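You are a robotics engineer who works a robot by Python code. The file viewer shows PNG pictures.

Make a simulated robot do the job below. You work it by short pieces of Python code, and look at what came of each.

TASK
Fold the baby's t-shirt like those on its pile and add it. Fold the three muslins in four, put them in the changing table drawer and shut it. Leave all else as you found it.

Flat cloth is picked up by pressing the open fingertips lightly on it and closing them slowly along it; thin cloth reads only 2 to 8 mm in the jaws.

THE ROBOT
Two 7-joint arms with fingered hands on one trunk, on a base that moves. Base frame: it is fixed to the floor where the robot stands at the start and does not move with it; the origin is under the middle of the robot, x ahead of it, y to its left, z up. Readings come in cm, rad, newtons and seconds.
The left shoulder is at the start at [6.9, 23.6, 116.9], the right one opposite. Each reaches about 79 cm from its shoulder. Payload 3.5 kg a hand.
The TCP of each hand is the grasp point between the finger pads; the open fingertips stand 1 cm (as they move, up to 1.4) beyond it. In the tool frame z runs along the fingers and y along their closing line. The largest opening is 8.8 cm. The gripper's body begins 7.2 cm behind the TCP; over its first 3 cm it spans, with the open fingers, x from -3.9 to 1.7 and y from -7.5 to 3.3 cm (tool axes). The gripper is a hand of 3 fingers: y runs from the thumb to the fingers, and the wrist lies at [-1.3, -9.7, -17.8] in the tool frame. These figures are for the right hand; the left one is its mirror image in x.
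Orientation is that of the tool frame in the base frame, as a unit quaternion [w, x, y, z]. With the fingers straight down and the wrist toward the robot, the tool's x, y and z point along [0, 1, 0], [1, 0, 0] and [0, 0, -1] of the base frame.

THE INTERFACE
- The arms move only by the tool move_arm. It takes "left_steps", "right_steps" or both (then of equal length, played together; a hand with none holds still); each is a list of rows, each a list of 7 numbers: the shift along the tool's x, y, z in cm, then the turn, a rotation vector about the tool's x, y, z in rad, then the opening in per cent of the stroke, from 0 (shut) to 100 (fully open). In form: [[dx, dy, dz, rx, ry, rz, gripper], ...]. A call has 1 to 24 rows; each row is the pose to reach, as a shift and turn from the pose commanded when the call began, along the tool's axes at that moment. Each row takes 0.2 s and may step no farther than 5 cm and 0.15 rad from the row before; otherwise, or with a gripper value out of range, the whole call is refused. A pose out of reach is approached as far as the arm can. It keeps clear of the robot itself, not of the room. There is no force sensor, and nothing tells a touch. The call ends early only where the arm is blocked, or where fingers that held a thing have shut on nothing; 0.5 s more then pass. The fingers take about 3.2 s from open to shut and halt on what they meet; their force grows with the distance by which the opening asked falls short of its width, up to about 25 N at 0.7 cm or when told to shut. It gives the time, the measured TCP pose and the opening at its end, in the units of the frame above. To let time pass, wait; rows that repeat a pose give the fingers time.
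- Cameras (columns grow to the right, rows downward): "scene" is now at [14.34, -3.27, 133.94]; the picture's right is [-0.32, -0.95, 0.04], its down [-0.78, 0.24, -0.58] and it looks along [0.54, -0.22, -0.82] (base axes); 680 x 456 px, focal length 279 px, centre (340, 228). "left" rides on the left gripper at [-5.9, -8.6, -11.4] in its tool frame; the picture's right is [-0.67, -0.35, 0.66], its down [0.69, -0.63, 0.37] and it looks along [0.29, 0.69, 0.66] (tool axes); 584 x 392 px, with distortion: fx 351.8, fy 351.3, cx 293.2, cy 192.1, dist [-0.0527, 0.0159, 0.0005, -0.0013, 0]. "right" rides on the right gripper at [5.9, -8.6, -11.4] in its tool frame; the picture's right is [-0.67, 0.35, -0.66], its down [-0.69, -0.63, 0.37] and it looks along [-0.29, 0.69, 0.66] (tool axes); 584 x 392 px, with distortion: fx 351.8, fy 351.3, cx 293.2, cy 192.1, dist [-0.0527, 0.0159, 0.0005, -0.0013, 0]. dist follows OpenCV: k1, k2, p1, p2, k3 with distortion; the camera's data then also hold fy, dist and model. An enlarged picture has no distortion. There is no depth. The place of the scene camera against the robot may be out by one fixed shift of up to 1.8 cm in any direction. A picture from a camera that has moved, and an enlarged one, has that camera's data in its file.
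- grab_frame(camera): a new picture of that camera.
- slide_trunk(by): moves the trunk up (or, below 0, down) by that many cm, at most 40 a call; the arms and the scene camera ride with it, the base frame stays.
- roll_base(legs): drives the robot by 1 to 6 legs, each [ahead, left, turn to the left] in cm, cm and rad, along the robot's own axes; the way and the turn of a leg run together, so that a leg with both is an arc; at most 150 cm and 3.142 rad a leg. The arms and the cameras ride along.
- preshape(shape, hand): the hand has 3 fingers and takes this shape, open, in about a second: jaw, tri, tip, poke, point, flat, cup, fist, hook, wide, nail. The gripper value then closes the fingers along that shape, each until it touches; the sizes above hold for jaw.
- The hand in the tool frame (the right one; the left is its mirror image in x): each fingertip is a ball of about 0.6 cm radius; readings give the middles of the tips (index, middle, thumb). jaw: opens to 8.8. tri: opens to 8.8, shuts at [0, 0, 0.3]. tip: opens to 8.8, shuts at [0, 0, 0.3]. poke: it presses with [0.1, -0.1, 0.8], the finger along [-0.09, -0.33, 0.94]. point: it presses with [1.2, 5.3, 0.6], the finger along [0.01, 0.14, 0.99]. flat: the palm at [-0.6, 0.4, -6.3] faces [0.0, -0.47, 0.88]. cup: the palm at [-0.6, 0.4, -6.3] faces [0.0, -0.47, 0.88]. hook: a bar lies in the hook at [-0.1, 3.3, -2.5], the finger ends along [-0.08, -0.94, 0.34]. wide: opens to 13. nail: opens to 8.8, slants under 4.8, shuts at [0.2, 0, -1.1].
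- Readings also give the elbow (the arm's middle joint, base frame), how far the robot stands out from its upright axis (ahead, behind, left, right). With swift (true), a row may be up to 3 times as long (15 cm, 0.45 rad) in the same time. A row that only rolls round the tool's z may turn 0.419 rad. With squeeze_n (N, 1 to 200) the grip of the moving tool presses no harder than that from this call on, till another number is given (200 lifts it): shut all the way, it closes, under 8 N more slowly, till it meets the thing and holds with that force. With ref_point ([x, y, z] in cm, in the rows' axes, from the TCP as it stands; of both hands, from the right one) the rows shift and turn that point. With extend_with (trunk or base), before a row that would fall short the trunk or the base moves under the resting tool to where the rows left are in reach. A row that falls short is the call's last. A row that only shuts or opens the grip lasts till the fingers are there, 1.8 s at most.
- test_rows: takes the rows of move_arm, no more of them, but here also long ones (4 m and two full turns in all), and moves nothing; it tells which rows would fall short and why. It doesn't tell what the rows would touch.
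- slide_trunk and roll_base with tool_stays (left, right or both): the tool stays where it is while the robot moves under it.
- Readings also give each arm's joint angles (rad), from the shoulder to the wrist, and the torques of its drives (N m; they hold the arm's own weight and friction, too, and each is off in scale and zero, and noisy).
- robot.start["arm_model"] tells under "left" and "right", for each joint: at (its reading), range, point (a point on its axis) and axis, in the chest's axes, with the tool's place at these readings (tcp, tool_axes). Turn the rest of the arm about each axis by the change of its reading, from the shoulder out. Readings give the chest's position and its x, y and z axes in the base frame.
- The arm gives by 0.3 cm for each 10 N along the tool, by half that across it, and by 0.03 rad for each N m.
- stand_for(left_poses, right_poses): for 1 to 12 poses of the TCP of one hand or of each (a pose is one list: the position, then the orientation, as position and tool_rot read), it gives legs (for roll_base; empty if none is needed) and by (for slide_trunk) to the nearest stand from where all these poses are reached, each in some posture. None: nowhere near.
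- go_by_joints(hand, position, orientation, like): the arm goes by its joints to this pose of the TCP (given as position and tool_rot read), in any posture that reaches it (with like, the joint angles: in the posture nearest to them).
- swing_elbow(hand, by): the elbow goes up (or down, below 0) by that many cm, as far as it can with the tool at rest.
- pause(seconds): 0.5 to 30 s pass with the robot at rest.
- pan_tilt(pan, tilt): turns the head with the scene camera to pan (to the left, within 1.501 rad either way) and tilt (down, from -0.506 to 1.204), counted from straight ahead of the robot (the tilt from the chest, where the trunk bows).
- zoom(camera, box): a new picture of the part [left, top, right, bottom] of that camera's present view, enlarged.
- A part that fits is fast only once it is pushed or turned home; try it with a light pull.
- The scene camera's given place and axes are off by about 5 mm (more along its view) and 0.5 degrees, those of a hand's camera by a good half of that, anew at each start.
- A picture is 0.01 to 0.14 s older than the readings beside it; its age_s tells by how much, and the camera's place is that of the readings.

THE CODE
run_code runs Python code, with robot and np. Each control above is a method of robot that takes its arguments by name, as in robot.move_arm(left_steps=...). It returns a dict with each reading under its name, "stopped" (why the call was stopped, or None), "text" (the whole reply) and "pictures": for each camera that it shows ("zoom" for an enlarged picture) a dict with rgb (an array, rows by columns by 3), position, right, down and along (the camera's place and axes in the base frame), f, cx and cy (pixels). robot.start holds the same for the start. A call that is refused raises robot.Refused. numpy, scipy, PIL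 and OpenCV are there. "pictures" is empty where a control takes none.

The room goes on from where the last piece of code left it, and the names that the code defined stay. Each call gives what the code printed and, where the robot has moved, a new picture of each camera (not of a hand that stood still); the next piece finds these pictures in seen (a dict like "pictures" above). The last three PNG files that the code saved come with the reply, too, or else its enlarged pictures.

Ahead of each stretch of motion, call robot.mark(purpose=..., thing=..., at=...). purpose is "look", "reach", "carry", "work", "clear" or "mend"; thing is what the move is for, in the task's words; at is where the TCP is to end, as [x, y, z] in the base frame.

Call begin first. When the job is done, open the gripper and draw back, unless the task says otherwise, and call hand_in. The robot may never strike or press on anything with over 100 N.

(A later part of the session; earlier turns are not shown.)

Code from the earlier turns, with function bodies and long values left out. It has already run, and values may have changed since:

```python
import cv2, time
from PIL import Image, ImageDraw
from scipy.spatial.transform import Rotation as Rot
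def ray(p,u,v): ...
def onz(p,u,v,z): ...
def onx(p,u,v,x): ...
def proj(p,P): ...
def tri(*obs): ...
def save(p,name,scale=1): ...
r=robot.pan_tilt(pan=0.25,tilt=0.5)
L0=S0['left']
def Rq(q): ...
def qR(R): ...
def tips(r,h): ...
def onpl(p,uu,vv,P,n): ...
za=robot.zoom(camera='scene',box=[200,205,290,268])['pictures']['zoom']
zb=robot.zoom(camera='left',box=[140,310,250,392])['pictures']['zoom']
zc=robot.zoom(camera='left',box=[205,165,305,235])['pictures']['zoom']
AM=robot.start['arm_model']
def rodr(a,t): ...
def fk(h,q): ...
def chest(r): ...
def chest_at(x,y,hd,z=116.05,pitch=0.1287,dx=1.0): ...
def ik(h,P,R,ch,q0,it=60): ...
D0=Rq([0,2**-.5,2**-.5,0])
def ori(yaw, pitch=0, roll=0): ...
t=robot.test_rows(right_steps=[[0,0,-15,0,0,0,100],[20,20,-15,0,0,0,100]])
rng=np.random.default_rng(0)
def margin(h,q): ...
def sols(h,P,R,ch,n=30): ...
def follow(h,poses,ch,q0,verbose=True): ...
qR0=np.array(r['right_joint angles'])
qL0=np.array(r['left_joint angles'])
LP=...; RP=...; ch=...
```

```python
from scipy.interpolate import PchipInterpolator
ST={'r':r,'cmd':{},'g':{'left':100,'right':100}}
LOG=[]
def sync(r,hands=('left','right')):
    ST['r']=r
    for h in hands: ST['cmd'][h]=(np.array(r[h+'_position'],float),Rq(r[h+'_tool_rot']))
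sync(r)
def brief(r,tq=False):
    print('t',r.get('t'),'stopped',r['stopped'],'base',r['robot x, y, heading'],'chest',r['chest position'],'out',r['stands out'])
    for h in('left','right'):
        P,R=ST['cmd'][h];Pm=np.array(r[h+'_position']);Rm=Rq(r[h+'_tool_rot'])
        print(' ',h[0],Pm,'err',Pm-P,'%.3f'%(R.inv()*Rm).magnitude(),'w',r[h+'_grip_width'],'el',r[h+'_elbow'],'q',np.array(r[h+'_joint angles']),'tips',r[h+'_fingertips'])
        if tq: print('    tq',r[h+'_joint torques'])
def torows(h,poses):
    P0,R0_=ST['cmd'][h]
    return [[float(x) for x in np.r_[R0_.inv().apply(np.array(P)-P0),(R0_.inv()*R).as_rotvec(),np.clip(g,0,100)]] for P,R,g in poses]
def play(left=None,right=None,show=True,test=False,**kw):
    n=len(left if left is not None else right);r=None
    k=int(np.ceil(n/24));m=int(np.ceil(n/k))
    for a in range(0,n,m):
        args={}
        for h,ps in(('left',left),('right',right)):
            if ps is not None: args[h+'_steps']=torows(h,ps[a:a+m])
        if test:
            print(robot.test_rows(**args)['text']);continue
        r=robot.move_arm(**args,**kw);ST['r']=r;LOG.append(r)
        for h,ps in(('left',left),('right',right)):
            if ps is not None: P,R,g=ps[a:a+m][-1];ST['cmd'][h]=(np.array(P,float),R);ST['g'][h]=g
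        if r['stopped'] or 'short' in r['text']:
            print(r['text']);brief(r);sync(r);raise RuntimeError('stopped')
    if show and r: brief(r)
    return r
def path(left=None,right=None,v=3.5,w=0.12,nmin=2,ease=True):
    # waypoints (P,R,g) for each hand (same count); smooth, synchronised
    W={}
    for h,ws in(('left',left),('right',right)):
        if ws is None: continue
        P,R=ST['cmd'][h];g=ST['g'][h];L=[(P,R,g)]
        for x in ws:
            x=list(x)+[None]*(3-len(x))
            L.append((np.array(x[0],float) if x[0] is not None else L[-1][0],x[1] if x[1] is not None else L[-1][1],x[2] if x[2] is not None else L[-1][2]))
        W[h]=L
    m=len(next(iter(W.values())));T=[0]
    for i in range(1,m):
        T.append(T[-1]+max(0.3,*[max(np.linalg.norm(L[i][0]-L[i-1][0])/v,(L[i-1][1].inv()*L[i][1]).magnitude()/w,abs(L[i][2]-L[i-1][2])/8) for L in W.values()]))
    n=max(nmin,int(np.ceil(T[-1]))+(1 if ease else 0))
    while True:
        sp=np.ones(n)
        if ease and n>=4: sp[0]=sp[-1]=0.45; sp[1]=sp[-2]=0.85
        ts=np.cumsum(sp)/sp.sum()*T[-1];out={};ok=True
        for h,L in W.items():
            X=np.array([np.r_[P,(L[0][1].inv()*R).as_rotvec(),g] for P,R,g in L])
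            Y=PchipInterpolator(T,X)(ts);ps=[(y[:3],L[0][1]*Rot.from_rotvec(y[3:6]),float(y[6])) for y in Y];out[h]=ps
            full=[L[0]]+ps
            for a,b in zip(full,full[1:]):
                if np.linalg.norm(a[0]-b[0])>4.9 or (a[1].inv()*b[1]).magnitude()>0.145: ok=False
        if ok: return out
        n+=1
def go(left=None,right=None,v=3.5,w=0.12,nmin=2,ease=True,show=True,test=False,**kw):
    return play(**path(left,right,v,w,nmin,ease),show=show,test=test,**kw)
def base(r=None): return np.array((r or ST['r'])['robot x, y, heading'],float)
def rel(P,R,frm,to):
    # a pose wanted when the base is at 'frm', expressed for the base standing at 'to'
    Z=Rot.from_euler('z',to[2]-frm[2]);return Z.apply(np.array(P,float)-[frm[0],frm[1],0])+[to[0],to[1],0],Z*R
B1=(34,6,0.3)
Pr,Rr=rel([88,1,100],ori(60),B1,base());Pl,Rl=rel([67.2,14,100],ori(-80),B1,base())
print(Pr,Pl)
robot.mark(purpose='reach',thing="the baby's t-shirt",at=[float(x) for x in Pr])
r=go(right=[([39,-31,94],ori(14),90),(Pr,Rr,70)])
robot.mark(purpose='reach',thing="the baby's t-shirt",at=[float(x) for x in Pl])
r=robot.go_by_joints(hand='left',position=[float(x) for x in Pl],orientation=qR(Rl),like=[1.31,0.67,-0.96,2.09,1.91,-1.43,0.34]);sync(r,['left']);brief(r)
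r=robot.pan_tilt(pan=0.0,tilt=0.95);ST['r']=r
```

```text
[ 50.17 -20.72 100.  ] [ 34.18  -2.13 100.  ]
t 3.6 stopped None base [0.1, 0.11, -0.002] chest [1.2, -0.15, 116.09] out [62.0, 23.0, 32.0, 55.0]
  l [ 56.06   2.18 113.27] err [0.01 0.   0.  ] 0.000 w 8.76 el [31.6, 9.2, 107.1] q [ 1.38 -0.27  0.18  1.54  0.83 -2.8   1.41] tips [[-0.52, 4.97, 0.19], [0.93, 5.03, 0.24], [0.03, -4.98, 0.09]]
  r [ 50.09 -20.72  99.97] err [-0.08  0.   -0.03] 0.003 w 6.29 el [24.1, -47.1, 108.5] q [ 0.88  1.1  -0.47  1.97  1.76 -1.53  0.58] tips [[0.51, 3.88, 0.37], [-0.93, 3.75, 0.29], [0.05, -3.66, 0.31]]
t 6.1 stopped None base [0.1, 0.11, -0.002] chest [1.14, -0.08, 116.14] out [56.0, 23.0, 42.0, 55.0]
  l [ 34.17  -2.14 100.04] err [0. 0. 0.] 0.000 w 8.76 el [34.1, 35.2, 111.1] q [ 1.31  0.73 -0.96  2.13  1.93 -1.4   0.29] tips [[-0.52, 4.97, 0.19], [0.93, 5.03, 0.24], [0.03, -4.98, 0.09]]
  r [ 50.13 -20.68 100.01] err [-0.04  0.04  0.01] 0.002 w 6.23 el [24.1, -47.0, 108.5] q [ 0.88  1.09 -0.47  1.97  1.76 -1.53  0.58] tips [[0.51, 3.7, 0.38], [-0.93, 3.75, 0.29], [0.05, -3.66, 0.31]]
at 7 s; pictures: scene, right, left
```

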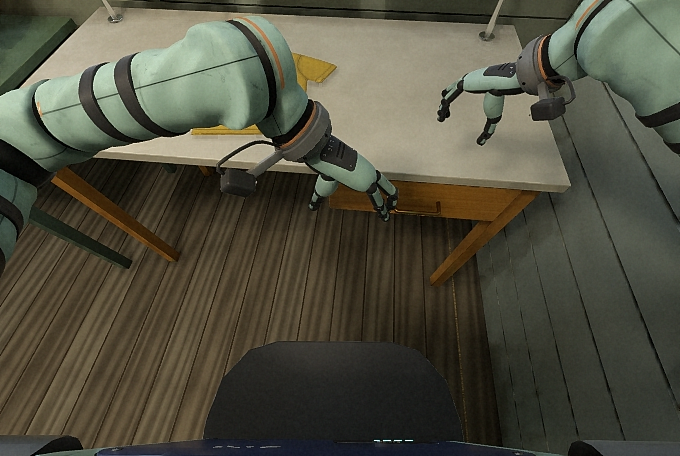

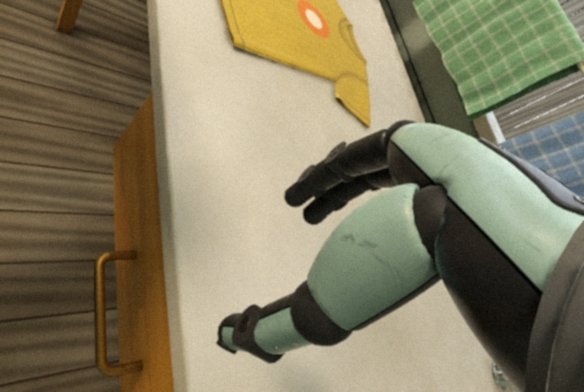

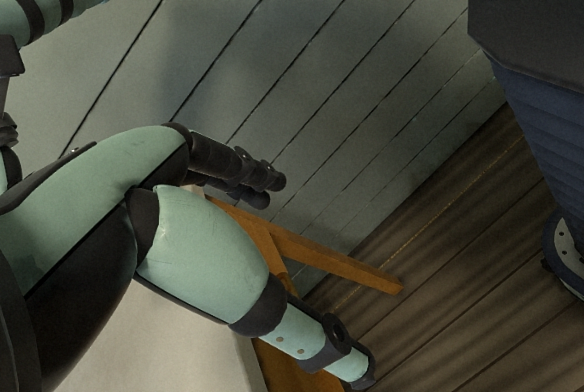

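```python
C2=seen['scene'];L2=seen['left'];R2=seen['right']
print(C2['position'],L2['position'])
for uv in [(468,35),(470,0),(490,58),(584,88),(520,130),(555,205),(545,260),(584,300)]:
    o,d=ray(L2,*uv);print(uv,[ (o+d*(yy-o[1])/d[1]).round(1) for yy in (0,-8,-15)])
for uv in [(340,341),(395,342),(428,360),(455,400),(462,440),(280,341),(248,352),(205,438)]:
    print(uv,[onz(C2,*uv,z).round(1) for z in (20,60,85)])
# scene-camera check on fingertips
r=ST['r']
print(proj(C2,tips(r,'left')),proj(C2,tips(r,'right')))
zl=robot.zoom(camera='scene',box=[295,165,415,245])['pictures']['zoom']
zr=robot.zoom(camera='scene',box=[415,80,535,160])['pictures']['zoom']
print(proj(zl,tips(r,'left')),proj(zr,tips(r,'right')))
```

```text
[ 13.93  -0.09 133.05] [ 29.42   7.13 111.35]
(468, 35) [array([ 25. ,  -0. , 103.5]), array([20.1, -8. , 94.7]), array([ 15.8, -15. ,  87. ])]
(470, 0) [array([ 24.6,  -0. , 104.3]), array([19.1, -8. , 96.4]), array([ 14.4, -15. ,  89.5])]
(490, 58) [array([ 24.7,   0. , 102.1]), array([19.5, -8. , 91.7]), array([ 14.9, -15. ,  82.7])]
(584, 88) [array([21.7,  0. , 96.2]), array([13. , -8. , 79.2]), array([  5.5, -15. ,  64.3])]
(520, 130) [array([24.8,  0. , 97.8]), array([19.7, -8. , 82.5]), array([ 15.2, -15. ,  69.2])]
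(555, 205) [array([24.7, -0. , 89.1]), array([19.5, -8. , 64. ]), array([ 14.9, -15. ,  42.2])]
(545, 260) [array([26.9,  0. , 82.7]), array([24.1, -8. , 50.5]), array([ 21.6, -15. ,  22.3])]
(584, 300) [array([25.9,  0. , 60. ]), array([22. , -8. ,  2.3]), array([ 18.6, -15. , -48.1])]
(340, 341) [array([26.2, -0. , 20. ]), array([21.8, -0. , 60. ]), array([19.1, -0.1, 85. ])]
(395, 342) [array([ 25.8, -20.7,  20. ]), array([ 21.6, -13.4,  60. ]), array([19. , -8.9, 85. ])]
(428, 360) [array([ 19.7, -32.3,  20. ]), array([ 17.6, -20.9,  60. ]), array([ 16.4, -13.8,  85. ])]
(455, 400) [array([  7.2, -39.7,  20. ]), array([  9.6, -25.7,  60. ]), array([ 11.1, -16.9,  85. ])]
(462, 440) [array([ -4. , -39.8,  20. ]), array([  2.4, -25.8,  60. ]), array([  6.3, -17. ,  85. ])]
(280, 341) [array([26.2, 22.7, 20. ]), array([21.8, 14.6, 60. ]), array([19.1,  9.6, 85. ])]
(248, 352) [array([22.3, 34.1, 20. ]), array([19.4, 22. , 60. ]), array([17.5, 14.5, 85. ])]
(205, 438) [array([-3.5, 44.2, 20. ]), array([ 2.7, 28.5, 60. ]), array([ 6.5, 18.7, 85. ])]
[[390.53 219.77]
 [391.33 211.05]
 [319.55 208.28]] [[443.91 121.47]
 [449.   116.91]
 [482.5  143.19]]
[[541.35 311.65]
 [545.92 262.25]
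 [139.1  246.53]] [[163.9  236.26]
 [192.75 210.41]
 [382.6  359.35]]
at 7 s; pictures: 017_zoom.png, 018_zoom.png
```

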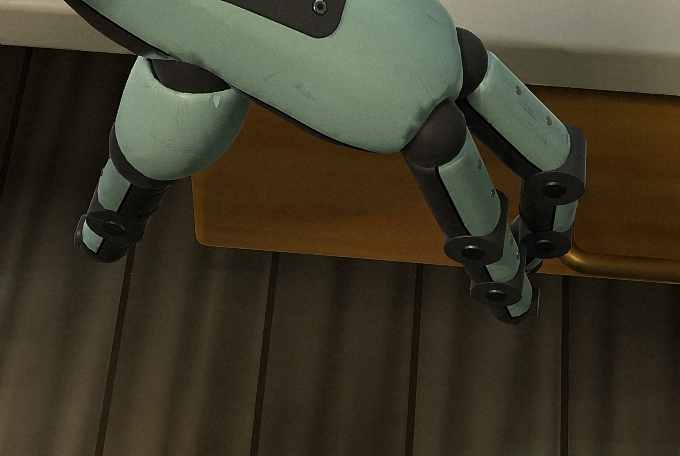

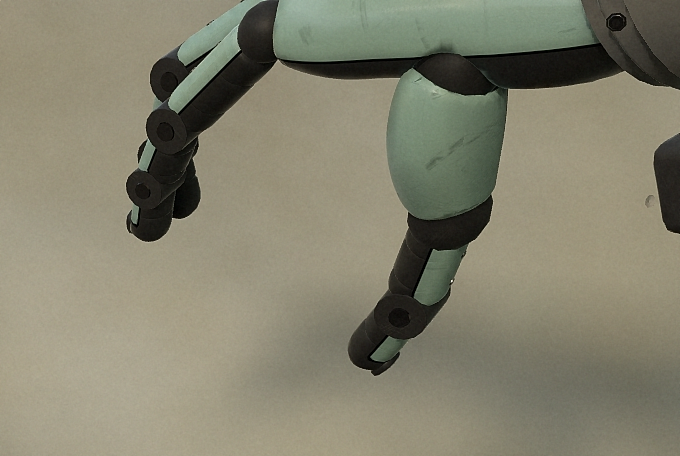

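```python
zs=robot.zoom(camera='right',box=[205,0,395,135])['pictures']['zoom']
for n,a,b in [('hemR',(236,47.5),(389.5,289)),('sl top',(369.5,126),(341,131.5)),('sl bot',(335,98),(341,176)),('pit',(336,80),(322.5,186)),('print',(313,18),(267,238)),('green BR',(470,116),(263,51.5))]:
    print(n,tri((R2,*a),(L0,*b)))
# legs are arcs: find the leg that lands on the wanted stand
def leg_to(x,y,hd):
    b=base();d=Rot.from_euler('z',-b[2]).apply([x-b[0],y-b[1],0])[:2];th=hd-b[2]
    if abs(th)<1e-4: return [float(d[0]),float(d[1]),float(th)]
    V=np.array([[np.sin(th),-(1-np.cos(th))],[1-np.cos(th),np.sin(th)]])/th
    a=np.linalg.solve(V,d);return [float(a[0]),float(a[1]),float(th)]
print(leg_to(30,6,0.3))
```

```text
hemR (array([66.18,  9.  , 83.54]), [0.22, 0.22])
sl top (array([92.07,  0.93, 84.2 ]), [0.05, 0.05])
sl bot (array([85.58,  5.63, 83.4 ]), [0.04, 0.04])
pit (array([86.22,  8.84, 84.23]), [0.06, 0.06])
print (array([87.17, 23.02, 83.58]), [0.13, 0.13])
green BR (array([112.37,   0.75,  94.67]), [0.18, 0.18])
[30.559072192922905, 1.3913867277270362, 0.302]
at 7 s; pictures: 019_zoom.png
```

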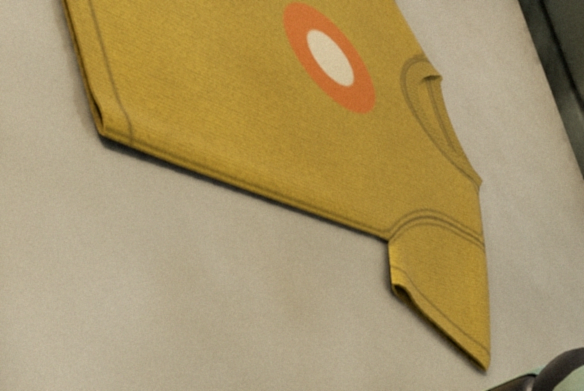

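```python
robot.mark(purpose='reach',thing="the baby's t-shirt",at=[84,1,100])
r=robot.roll_base(legs=[leg_to(30,6,0.3)]);sync(r);brief(r)
```

```text
t 10.1 stopped None base [29.98, 6.34, 0.303] chest [31.27, 6.26, 116.13] out [56.0, 25.0, 42.0, 55.0]
  l [63.42 14.19 99.93] err [0. 0. 0.] 0.000 w 8.76 el [52.1, 49.7, 111.1] q [ 1.31  0.73 -0.96  2.12  1.94 -1.4   0.29] tips [[-0.52, 4.97, 0.19], [0.93, 5.03, 0.24], [0.03, -4.98, 0.09]]
  r [84.18  1.21 99.93] err [0. 0. 0.] 0.000 w 6.23 el [67.1, -31.8, 108.5] q [ 0.88  1.09 -0.47  1.96  1.76 -1.53  0.58] tips [[0.51, 3.7, 0.38], [-0.93, 3.75, 0.29], [0.05, -3.66, 0.31]]
at 10 s; pictures: scene, right, left
```

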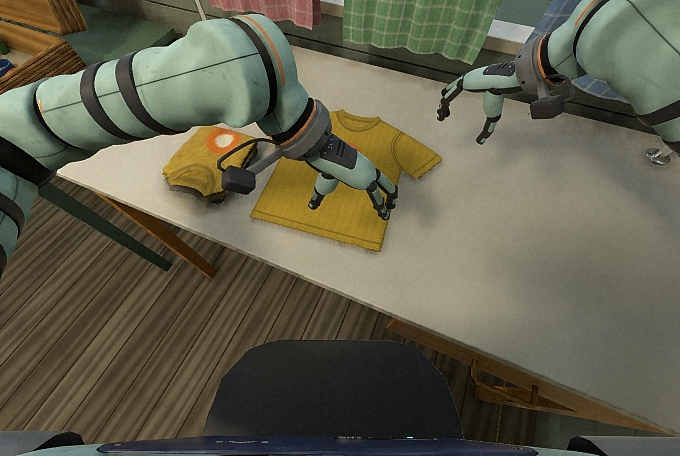

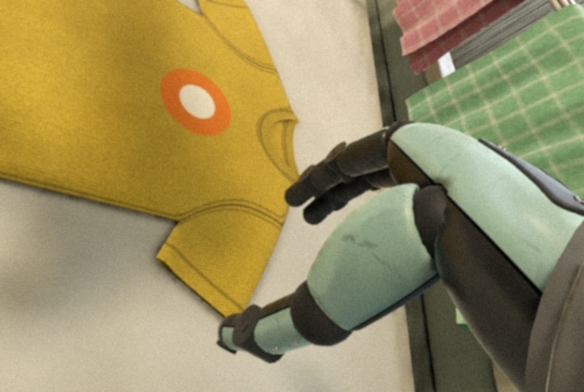

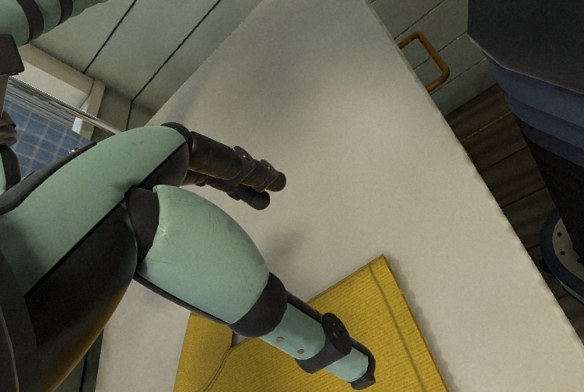

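```python
C3=seen['scene'];L3=seen['left'];R3=seen['right']
def ortho(p,z,xr,yr,ppc=14,name=None,marks=(),step=5):
    xs=np.arange(xr[1],xr[0],-1/ppc);ys=np.arange(yr[1],yr[0],-1/ppc)
    X,Y=np.meshgrid(xs,ys,indexing='ij');P=np.stack([X.ravel(),Y.ravel(),np.full(X.size,z)],1)
    uv=proj(p,P).astype(np.float32);bad=((P-p['position'])@p['along'])<=1;uv[bad]=-10
    im=cv2.remap(np.ascontiguousarray(p['rgb']),uv[:,0].reshape(X.shape),uv[:,1].reshape(X.shape),cv2.INTER_CUBIC)
    I=Image.fromarray(im);d=ImageDraw.Draw(I,'RGBA')
    for x in range(int(np.ceil(xr[0]/step))*step,int(xr[1])+1,step):
        v=(xr[1]-x)*ppc;d.line([(0,v),(I.width,v)],fill=(0,255,255,70));d.text((2,v+1),str(x),fill=(255,255,255,255))
    for y in range(int(np.ceil(yr[0]/step))*step,int(yr[1])+1,step):
        u_=(yr[1]-y)*ppc;d.line([(u_,0),(u_,I.height)],fill=(0,255,255,70));d.text((u_+2,2),str(y),fill=(255,255,255,255))
    for m in marks:
        u_,v=(yr[1]-m[1])*ppc,(xr[1]-m[0])*ppc;d.ellipse([u_-3,v-3,u_+3,v+3],outline=(255,0,0,255))
    if name:I.save(name)
    return I
print('hemR',tri((R2,236,47.5),(L0,389.5,289),(L3,384,255)))
print('sl bot',tri((R2,335,98),(L0,341,176),(R3,157,258)))
print('pit',tri((R2,336,80),(L0,322.5,186),(R3,177,220),(L3,236,332)))
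print('print',tri((R2,313,18),(L0,267,238),(R3,196,101)))
print('scene',onz(C3,382,251,83.8),onz(C3,442,159,83.8),onz(C3,417,179,83.8),onz(C3,401,171,83.8),onz(C3,250,216,83.8))
ortho(R3,83.8,(60,105),(-10,50),name='a.png');ortho(C3,83.8,(50,110),(-10,62),name='b.png');ortho(L3,83.8,(50,100),(-10,30),name='c.png')
```

```text
hemR (array([65.7 ,  8.47, 84.28]), [0.29, 0.39, 0.16])
sl bot (array([84.8 ,  5.24, 83.94]), [0.11, 0.31, 0.21])
pit (array([84.9 ,  8.  , 85.16]), [0.15, 0.58, 0.47, 0.78])
print (array([86.38, 22.37, 84.07]), [0.12, 0.35, 0.24])
scene [66.23  8.78 83.8 ] [92.79  0.9  83.8 ] [85.35  5.39 83.8 ] [86.52  9.21 83.8 ] [65.77 36.36 83.8 ]
at 10 s; pictures: a.png, b.png, c.png
```

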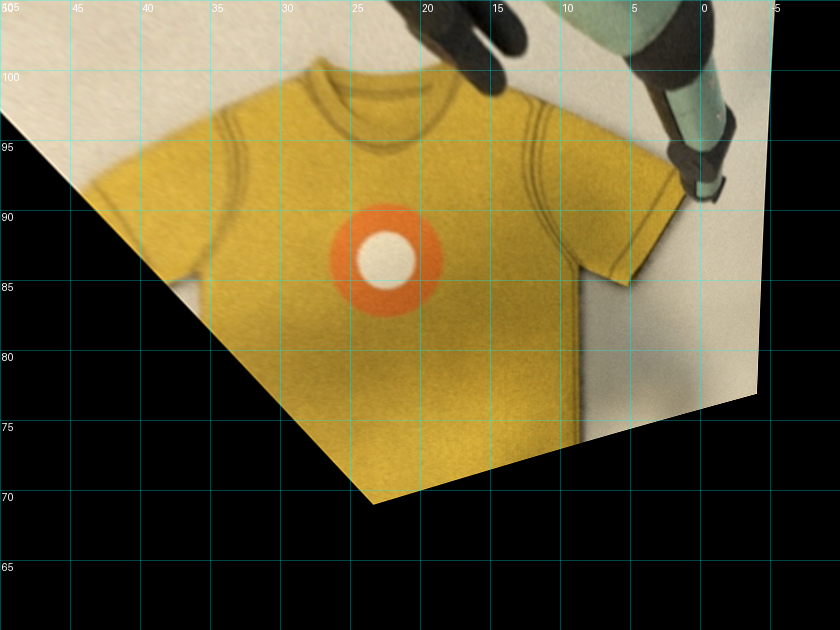

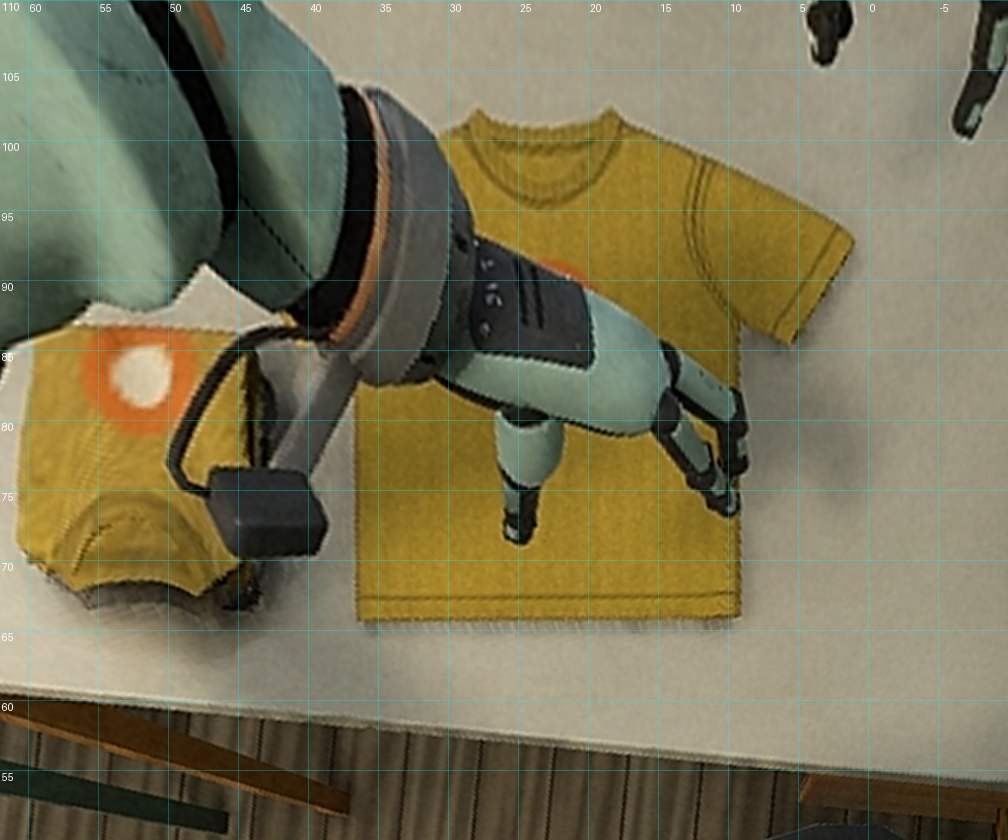

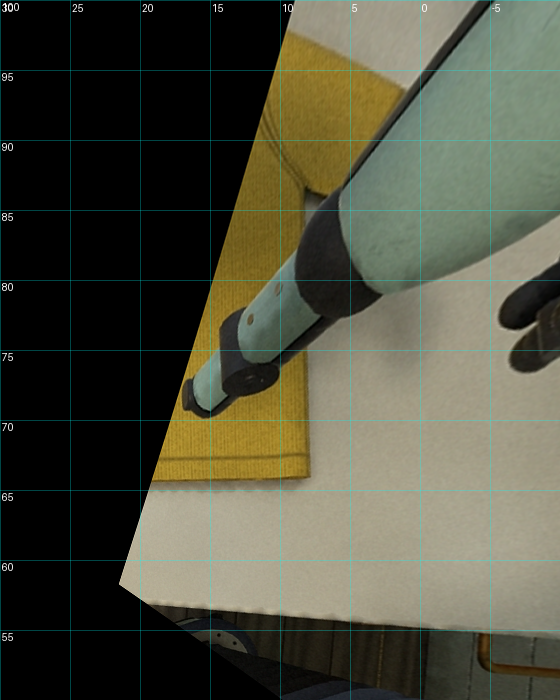

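```python
robot.mark(purpose='reach',thing="the baby's t-shirt",at=[91.3,3.9,85.2])
GR=np.array([91.3,3.9]);GL=np.array([67.9,11.0]);RR=ori(58);RL=ori(-85)
r=go(right=[([90.5,3.6,91],RR,56),([*GR,85.4],RR,50)],left=[([67.4,11.4,91],RL,62),([*GL,85.4],RL,50)],v=3,show=False);brief(r,True)
```

```text
t 12.8 stopped None base [29.97, 6.33, 0.303] chest [31.13, 6.19, 116.17] out [63.0, 25.0, 36.0, 49.0]
  l [67.79 10.95 85.45] err [-0.11 -0.05  0.05] 0.005 w 4.39 el [51.61, 44.29, 101.5] q [ 1.07  0.47 -1.08  1.76  1.7  -1.3  -0.12] tips [[-0.56, 2.78, 0.31], [0.9, 2.79, 0.29], [0.02, -2.76, 0.34]]
    tq [13.43, 1.34, 4.9, 2.63, 0.05, 0.16, 0.2]
  r [91.09  3.87 85.67] err [-0.21 -0.03  0.27] 0.008 w 4.39 el [66.9, -25.8, 101.0] q [ 0.8   0.79 -0.56  1.52  1.44 -1.26  0.21] tips [[0.47, 2.81, 0.32], [-0.81, 2.78, 0.28], [-0.05, -2.92, 0.3]]
    tq [12.37, 6.57, 5.88, 2.28, 0.17, 0.12, 0.09]
at 13 s; pictures: scene, right, left
```

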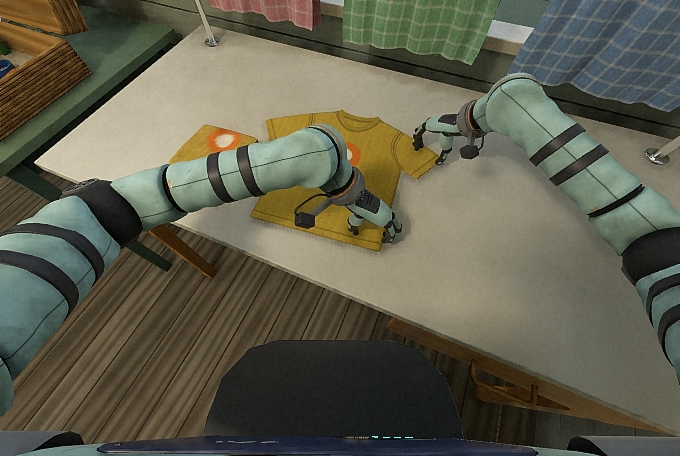

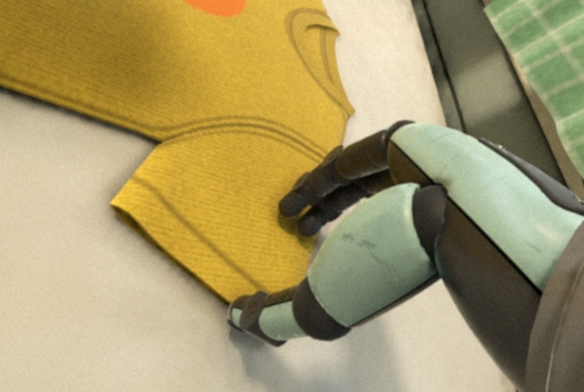

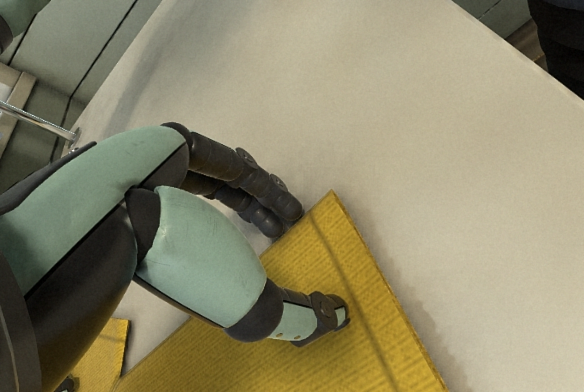

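```python
L4=seen['left'];R4=seen['right']
print('hemR',tri((L4,332,190),(L3,384,255)),tri((L4,332,190),(L0,389.5,289)),tri((L4,332,190),(R2,236,47.5)))
print('sl bot',tri((R4,111,204),(R3,157,258)),tri((R4,111,204),(R2,335,98)))
print('pit',tri((R4,160,141),(R3,177,220)))
r=ST['r'];print(tips(r,'left'),tips(r,'right'))
a=robot.zoom(camera='left',box=[220,160,400,280])['pictures']['zoom']
b=robot.zoom(camera='right',box=[170,180,400,360])['pictures']['zoom']
c=robot.zoom(camera='scene',box=[330,110,480,260])['pictures']['zoom']
```

```text
hemR (array([65.49,  8.61, 84.93]), [0.03, 0.03]) (array([65.43,  8.66, 84.95]), [0.08, 0.08]) (array([65.72,  8.08, 84.3 ]), [0.03, 0.03])
sl bot (array([84.27,  4.74, 85.01]), [0.01, 0.01]) (array([84.51,  5.1 , 84.03]), [0.08, 0.08])
pit (array([86.03,  8.79, 83.69]), [0.04, 0.04])
[[67.47  8.13 85.13]
 [68.93  8.25 85.16]
 [67.57 13.7  85.12]] [[92.17  6.51 85.37]
 [93.24  5.81 85.41]
 [89.6   1.36 85.35]]
at 13 s; pictures: 024_zoom.png, 025_zoom.png, 026_zoom.png
```

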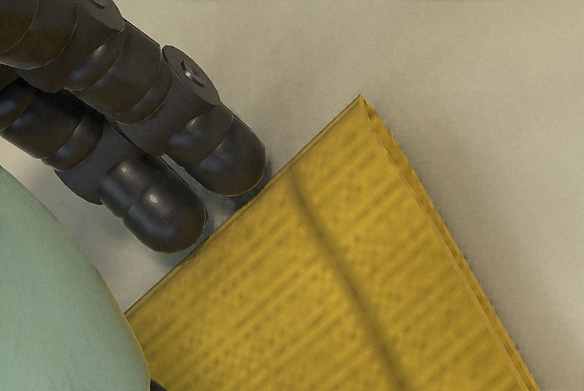

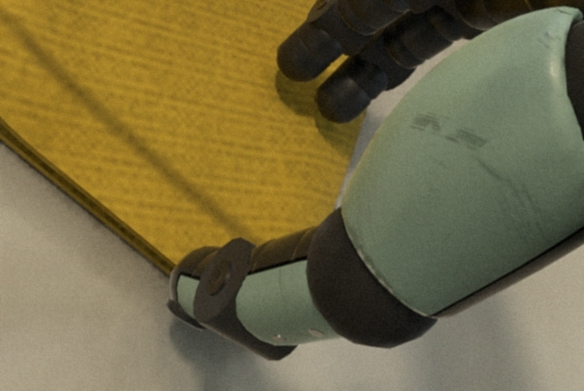

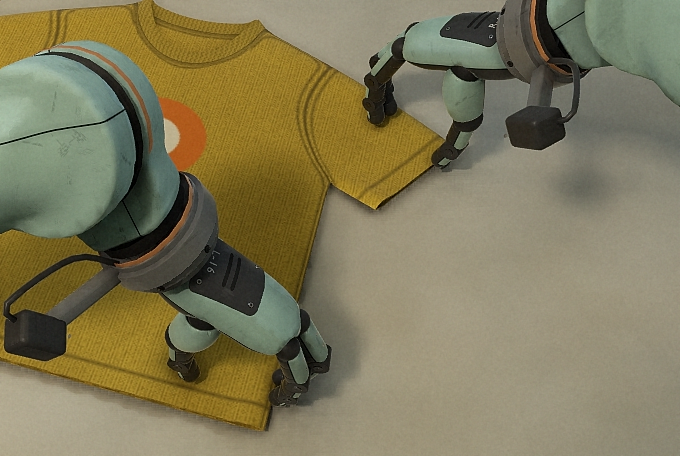

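```python
r=go(right=[([*GR,85.2],RR,50)],left=[([*GL,85.05],RL,50)],show=False);brief(r,True)
print(tips(r,'left'),tips(r,'right'))
```

```text
t 13.6 stopped None base [29.97, 6.33, 0.303] chest [31.14, 6.18, 116.18] out [63.0, 25.0, 36.0, 49.0]
  l [67.8  10.92 85.12] err [-0.1  -0.08  0.07] 0.005 w 4.39 el [51.5, 44.2, 101.3] q [ 1.07  0.47 -1.08  1.75  1.69 -1.3  -0.12] tips [[-0.56, 2.78, 0.31], [0.9, 2.79, 0.29], [0.02, -2.76, 0.34]]
    tq [12.45, 1.68, 4.19, 2.62, -0.01, 0.09, 0.21]
  r [91.13  3.86 85.46] err [-0.17 -0.04  0.26] 0.007 w 4.39 el [66.8, -25.7, 100.9] q [ 0.8   0.79 -0.56  1.52  1.44 -1.26  0.2 ] tips [[0.47, 2.81, 0.32], [-0.81, 2.78, 0.28], [-0.05, -2.92, 0.3]]
    tq [11.93, 5.96, 5.52, 2.45, 0.14, 0.15, 0.04]
[[67.48  8.1  84.8 ]
 [68.94  8.22 84.83]
 [67.58 13.67 84.79]] [[92.21  6.5  85.16]
 [93.28  5.8  85.19]
 [89.63  1.35 85.14]]
at 14 s; pictures: scene, left
```

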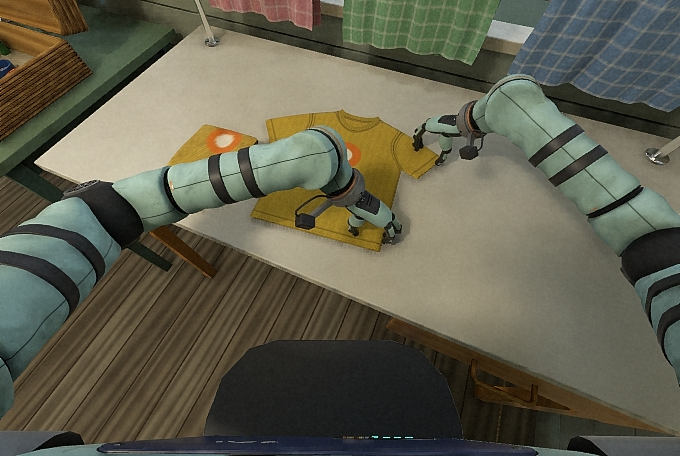

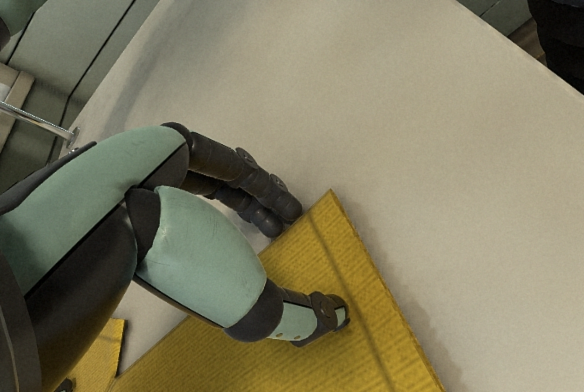

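```python
r=go(right=[([*GR,84.55],RR,50)],left=[([*GL,84.65],RL,50)],show=False);brief(r,True)
print(tips(r,'left'),tips(r,'right'))
```

```text
t 14.3 stopped None base [29.97, 6.33, 0.303] chest [30.98, 6.15, 116.2] out [63.0, 25.0, 36.0, 49.0]
  l [67.73 10.92 85.04] err [-0.17 -0.08  0.39] 0.009 w 4.39 el [51.5, 44.1, 101.3] q [ 1.07  0.47 -1.08  1.75  1.69 -1.3  -0.12] tips [[-0.56, 2.78, 0.31], [0.9, 2.79, 0.29], [0.1, -2.82, 0.22]]
    tq [10.58, 1.29, 1.91, 1.13, -0.16, -0.44, 0.18]
  r [91.09  3.91 85.1 ] err [-0.21  0.01  0.55] 0.009 w 4.43 el [66.7, -25.6, 100.7] q [ 0.79  0.78 -0.57  1.51  1.43 -1.25  0.19] tips [[0.47, 2.81, 0.32], [-0.81, 2.78, 0.28], [-0.05, -2.92, 0.3]]
    tq [9.83, 5.23, 3.87, 1.73, 0.21, -0.17, 0.0]
[[67.41  8.1  84.71]
 [68.87  8.22 84.73]
 [67.59 13.74 84.84]] [[92.17  6.55 84.8 ]
 [93.24  5.85 84.84]
 [89.6   1.4  84.78]]
at 14 s; pictures: scene, right
```

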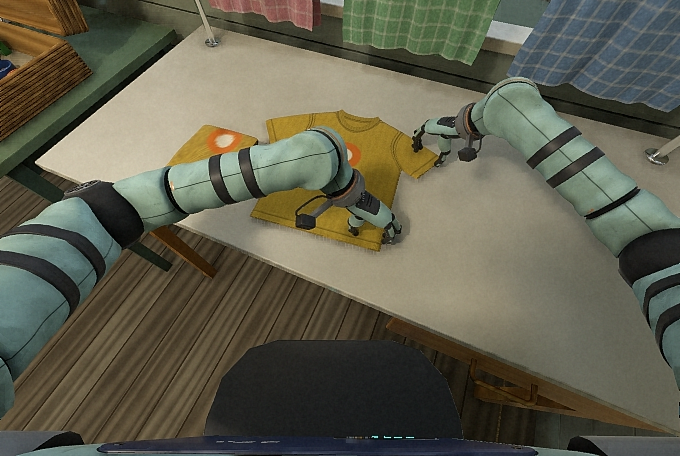

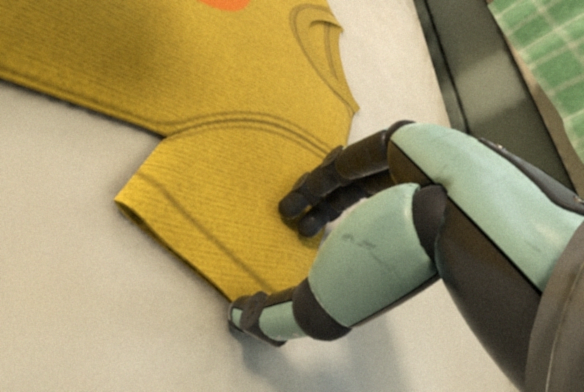

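```python
def closing(h,g0=None,step=5,hold=3,shift=(0,0,0)):
    P,R=ST['cmd'][h];g0=ST['g'][h] if g0 is None else g0
    n=int(np.ceil(g0/step));gs=list(np.linspace(g0,0,n+1)[1:])
    return [(P+np.array(shift)*(i+1)/n,R,g) for i,g in enumerate(gs)]+[(P+np.array(shift),R,0)]*hold
robot.mark(purpose='work',thing="the baby's t-shirt",at=[91.3,3.9,84.6])
r=play(left=closing('left',hold=1),right=closing('right',hold=1),show=False);brief(r,True)
a=robot.zoom(camera='left',box=[200,150,410,330])['pictures']['zoom']
b=robot.zoom(camera='right',box=[170,160,400,340])['pictures']['zoom']
c=robot.zoom(camera='scene',box=[330,110,480,260])['pictures']['zoom']
```

```text
t 18.3 stopped None base [29.97, 6.33, 0.303] chest [31.03, 6.16, 116.19] out [62.0, 25.0, 36.0, 49.0]
  l [67.82 10.92 84.93] err [-0.08 -0.08  0.28] 0.004 w 0.84 el [51.4, 44.1, 101.2] q [ 1.06  0.47 -1.08  1.74  1.69 -1.29 -0.13] tips [[-0.4, 0.96, 0.22], [0.93, 0.69, 0.13], [-0.01, -0.15, -0.09]]
    tq [10.98, 1.31, 2.51, 1.83, -0.21, -0.4, 0.16]
  r [91.16  3.93 85.09] err [-0.14  0.03  0.54] 0.009 w 0.51 el [66.8, -25.6, 100.7] q [ 0.79  0.78 -0.56  1.51  1.43 -1.25  0.19] tips [[0.66, 0.84, 0.3], [-0.84, 0.68, 0.15], [0.13, -0.07, -0.17]]
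    tq [9.09, 5.92, 3.12, 1.67, 0.16, -0.57, 0.02]
at 18 s; pictures: scene, right, left, 032_zoom.png, 033_zoom.png, 034_zoom.png
```

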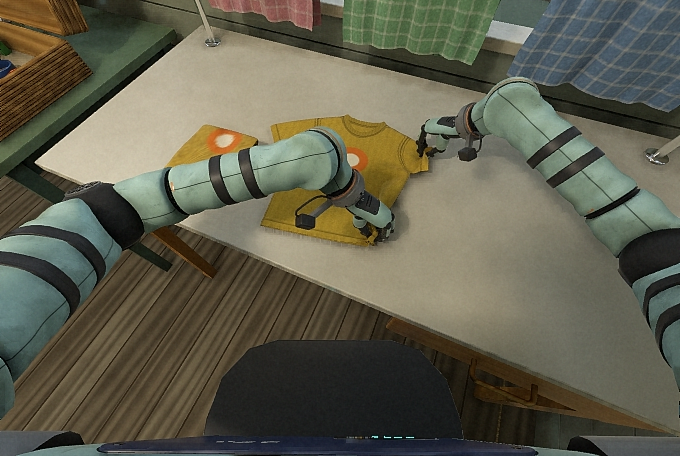

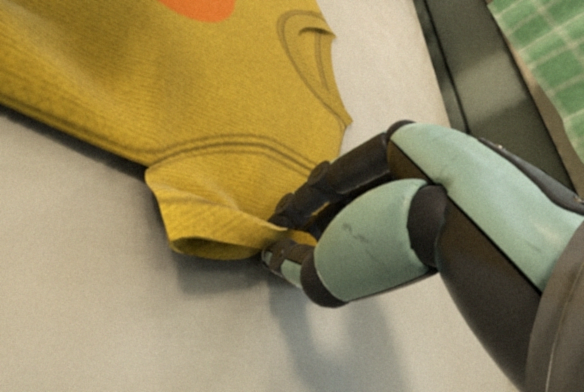

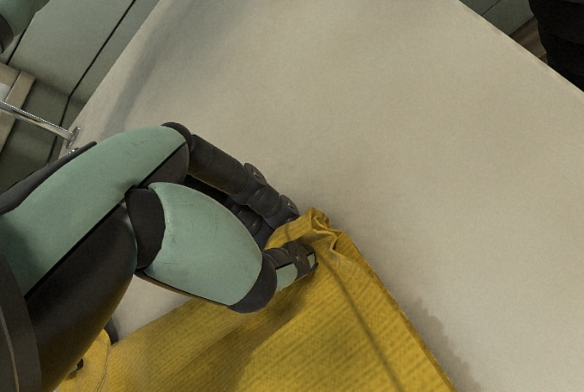

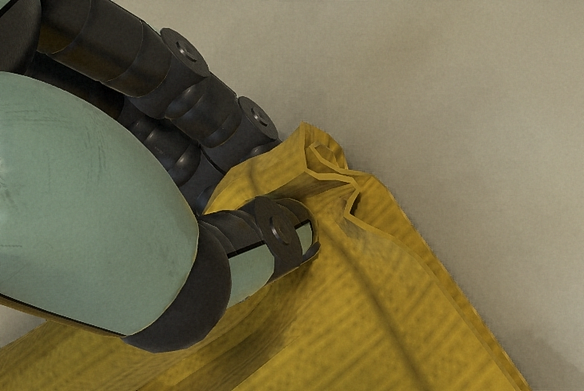

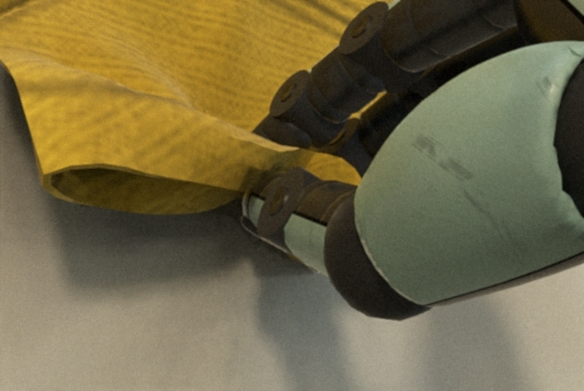

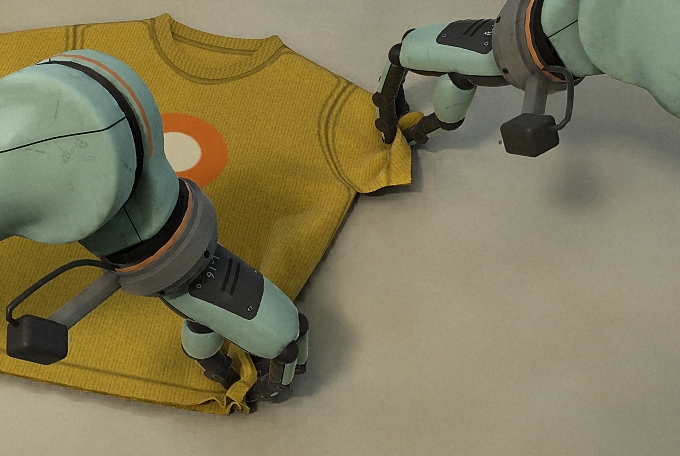

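```python
robot.mark(purpose='work',thing="the baby's t-shirt",at=[88.5,-2.5,125])
pp=path(right=[([91.2,4.8,94],ori(62)),([90,1.5,110],ori(72,8)),([88.5,-2.5,125],ori(80,18))],
        left=[([67.9,8.2,88.5],RL),([66.8,2.5,103],ori(-85,10)),([65.3,-2.5,118],ori(-85,25))],v=3)
print([round(float(np.linalg.norm(a[0]-b[0])),1) for a,b in zip(pp['left'],pp['right'])])
play(**pp,test=True)
r=play(**pp)
```

```text
[24.3, 24.1, 24.1, 24.2, 24.3, 24.3, 24.3, 24.3, 24.3, 24.3, 24.3, 24.3, 24.3, 24.2, 24.2]
every row is in reach
left fingertips at the last pose, as now bent (base frame): [[64.8, -3.7, 118.2], [66.0, -3.2, 118.2], [65.0, -2.4, 118.1]]
right fingertips at the last pose, as now bent (base frame): [[87.8, -1.5, 125.2], [89.2, -2.0, 125.3], [88.1, -2.6, 125.3]]
t 22.5 stopped None base [29.97, 6.33, 0.303] chest [31.17, 6.11, 116.18] out [56.0, 25.0, 30.0, 53.0]
  l [ 65.12  -2.65 118.06] err [-0.18 -0.15  0.06] 0.003 w 0.78 el [59.0, 37.5, 115.1] q [ 1.57  0.32 -0.72  1.81  1.94 -1.23  0.31] tips [[-0.18, 1.06, 0.27], [0.93, 0.69, 0.13], [0.03, -0.05, -0.15]]
  r [ 88.2   -2.49 125.21] err [-0.3   0.01  0.21] 0.005 w 0.4 el [69.9, -29.2, 119.2] q [ 1.34  1.16 -0.29  1.42  2.48 -1.84  0.17] tips [[0.54, 1.04, 0.4], [-0.84, 0.68, 0.15], [0.15, -0.01, -0.03]]
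at 23 s; pictures: scene, right, left
```

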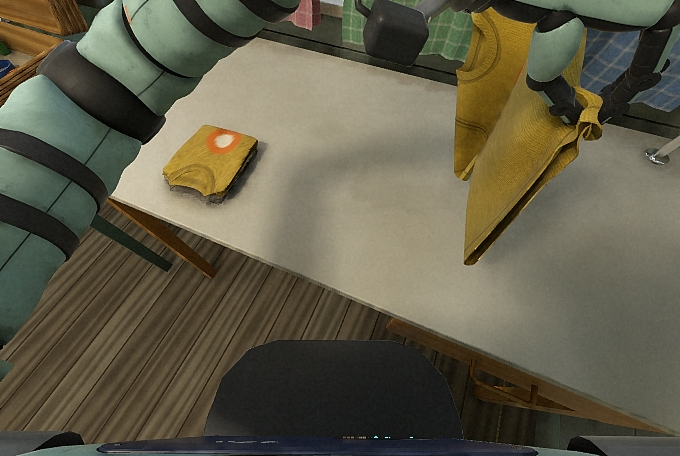

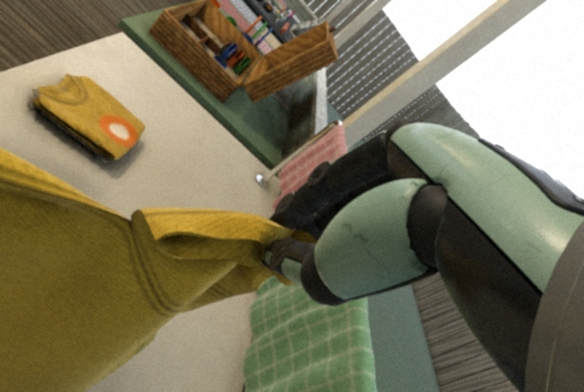

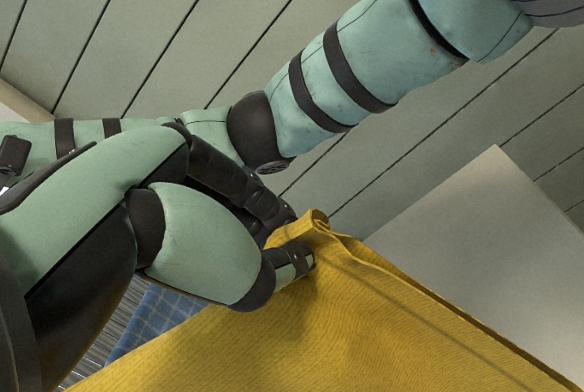

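```python
C5=seen['scene'];R5=seen['right'];L5=seen['left']
a=robot.zoom(camera='scene',box=[380,0,680,280])['pictures']['zoom']
zp=robot.zoom(camera='scene',box=[140,110,290,215])['pictures']['zoom']
zp2=robot.zoom(camera='right',box=[10,60,180,175])['pictures']['zoom']
for uv in [(468,265),(465,181),(456,172),(456,72)]:
    o,d=ray(C5,*uv);print(uv,[(o+d*(yy-o[1])/d[1]).round(1) for yy in (-4,-2.5,-1,1)],onz(C5,*uv,84))
```

```text
(468, 265) [array([63.4, -4. , 93.3]), array([61.3, -2.5, 97.6]), array([ 59.1,  -1. , 101.9]), array([ 56.2,   1. , 107.6])] [68.12 -7.26 84.  ]
(465, 181) [array([85.2, -4. , 86.8]), array([80.7, -2.5, 91.8]), array([76.2, -1. , 96.8]), array([ 70.2,   1. , 103.5])] [87.8  -4.85 84.  ]
(456, 172) [array([94.6, -4. , 78.9]), array([89.1, -2.5, 84.7]), array([83.5, -1. , 90.6]), array([76.2,  1. , 98.4])] [89.75 -2.69 84.  ]
(456, 72) [array([177.9,  -4. ,  53.6]), array([163.4,  -2.5,  62.2]), array([148.8,  -1. ,  70.7]), array([129.5,   1. ,  82.2])] [126.41   1.32  84.  ]
at 23 s; pictures: 039_zoom.png, 040_zoom.png, 041_zoom.png
```

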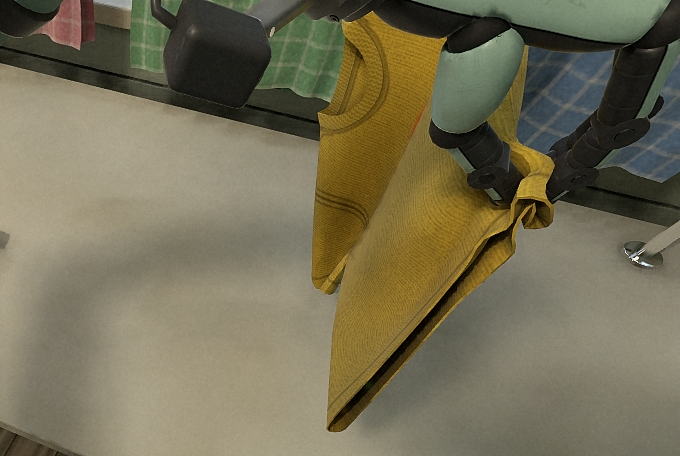

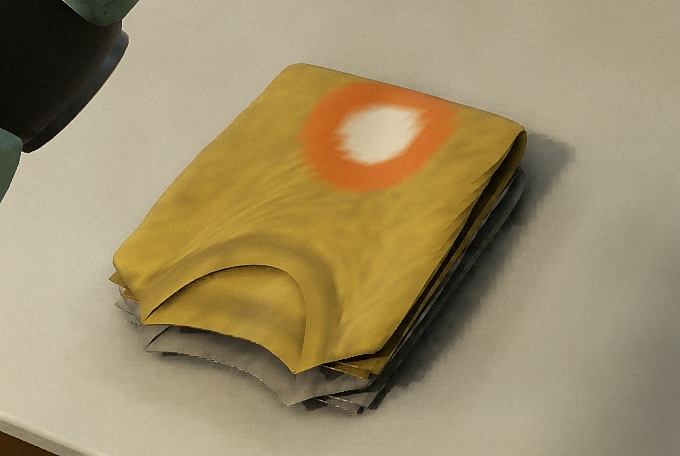

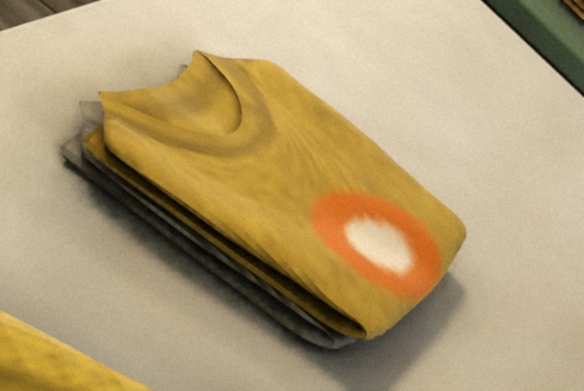

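```python
for n,a,b,c in [('collar R',(295,373),(99,91),(305,349)),('collar L',(142,324),(197,51),(120,319)),('far R',(526,131),(368,338),(577,113)),('far L',(291,65),(466,232),(303,69)),('near R',(377,352),(104,122),(410,324)),('near L',(113,259),(275,62),(89,257)),('print',(380,134),(378,244),(408,126)),('grey collar R',(287,405),(79,101),(283,401))]:
    print(n,tri((zp,*a),(zp2,*b),(za,*c)))
ortho(zp,87.5,(58,92),(34,64),ppc=20,name='a.png')
```

```text
collar R (array([65.58, 44.47, 87.66]), [0.3, 0.68, 0.46])
collar L (array([66.14, 53.06, 87.19]), [0.33, 0.68, 0.45])
far R (array([82.38, 40.95, 87.62]), [0.31, 0.73, 0.53])
far L (array([82.97, 54.76, 87.71]), [0.35, 0.83, 0.61])
near R (array([67.18, 40.94, 88.6 ]), [0.21, 0.24, 0.12])
near L (array([68.9 , 56.26, 87.64]), [0.29, 0.59, 0.43])
print (array([79.67, 47.68, 87.94]), [0.32, 0.68, 0.44])
grey collar R (array([64.85, 45.53, 85.51]), [0.3, 0.7, 0.44])
at 23 s; pictures: a.png
```

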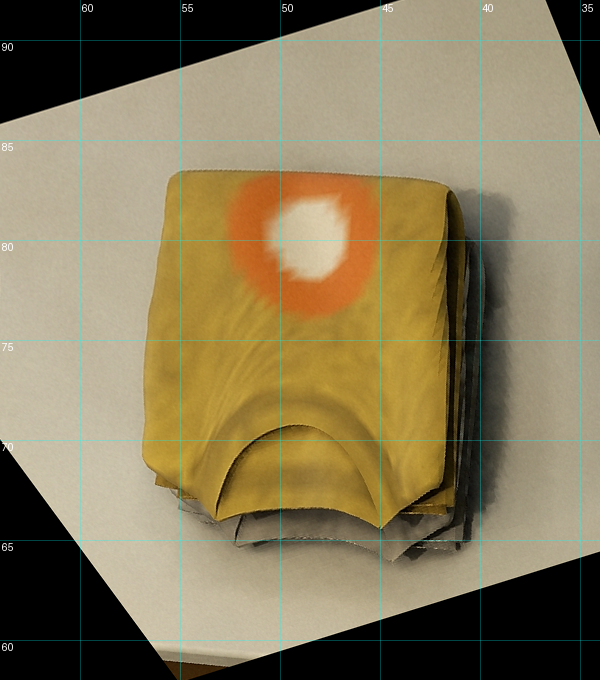

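```python
pp=path(right=[([88.5,3.5,121.5],ori(78,18)),([88.5,15,110.5],ori(75,15)),([88.5,26.5,98],ori(70,12))],
        left=[([65.3,3.5,114.5],ori(-85,22)),([65.3,15,103.5],ori(-85,12)),([65.3,26.5,91],ori(-85,0))],v=2.6)
play(**pp,test=True)
r=play(**pp)
```

```text
every row is in reach
left fingertips at the last pose, as now bent (base frame): [[65.1, 25.3, 90.8], [66.2, 25.8, 90.9], [65.2, 26.5, 91.2]]
right fingertips at the last pose, as now bent (base frame): [[88.0, 27.7, 98.1], [89.3, 26.9, 98.2], [88.1, 26.5, 98.2]]
t 27.8 stopped None base [29.97, 6.33, 0.303] chest [31.14, 6.35, 116.12] out [65.0, 25.0, 49.0, 36.0]
  l [65.22 26.39 91.07] err [-0.08 -0.11  0.07] 0.006 w 0.78 el [43.5, 54.0, 103.7] q [ 0.91  0.86 -0.76  1.97  2.05 -1.54 -0.26] tips [[-0.18, 1.06, 0.27], [0.93, 0.69, 0.13], [0.02, -0.22, -0.05]]
  r [88.13 26.69 98.23] err [-0.37  0.19  0.23] 0.004 w 0.4 el [71.5, -10.7, 106.0] q [ 1.22  0.43 -0.68  1.32  1.4  -1.23  0.28] tips [[0.54, 1.04, 0.4], [-0.84, 0.68, 0.15], [0.15, -0.01, -0.03]]
at 28 s; pictures: scene, right, left
```

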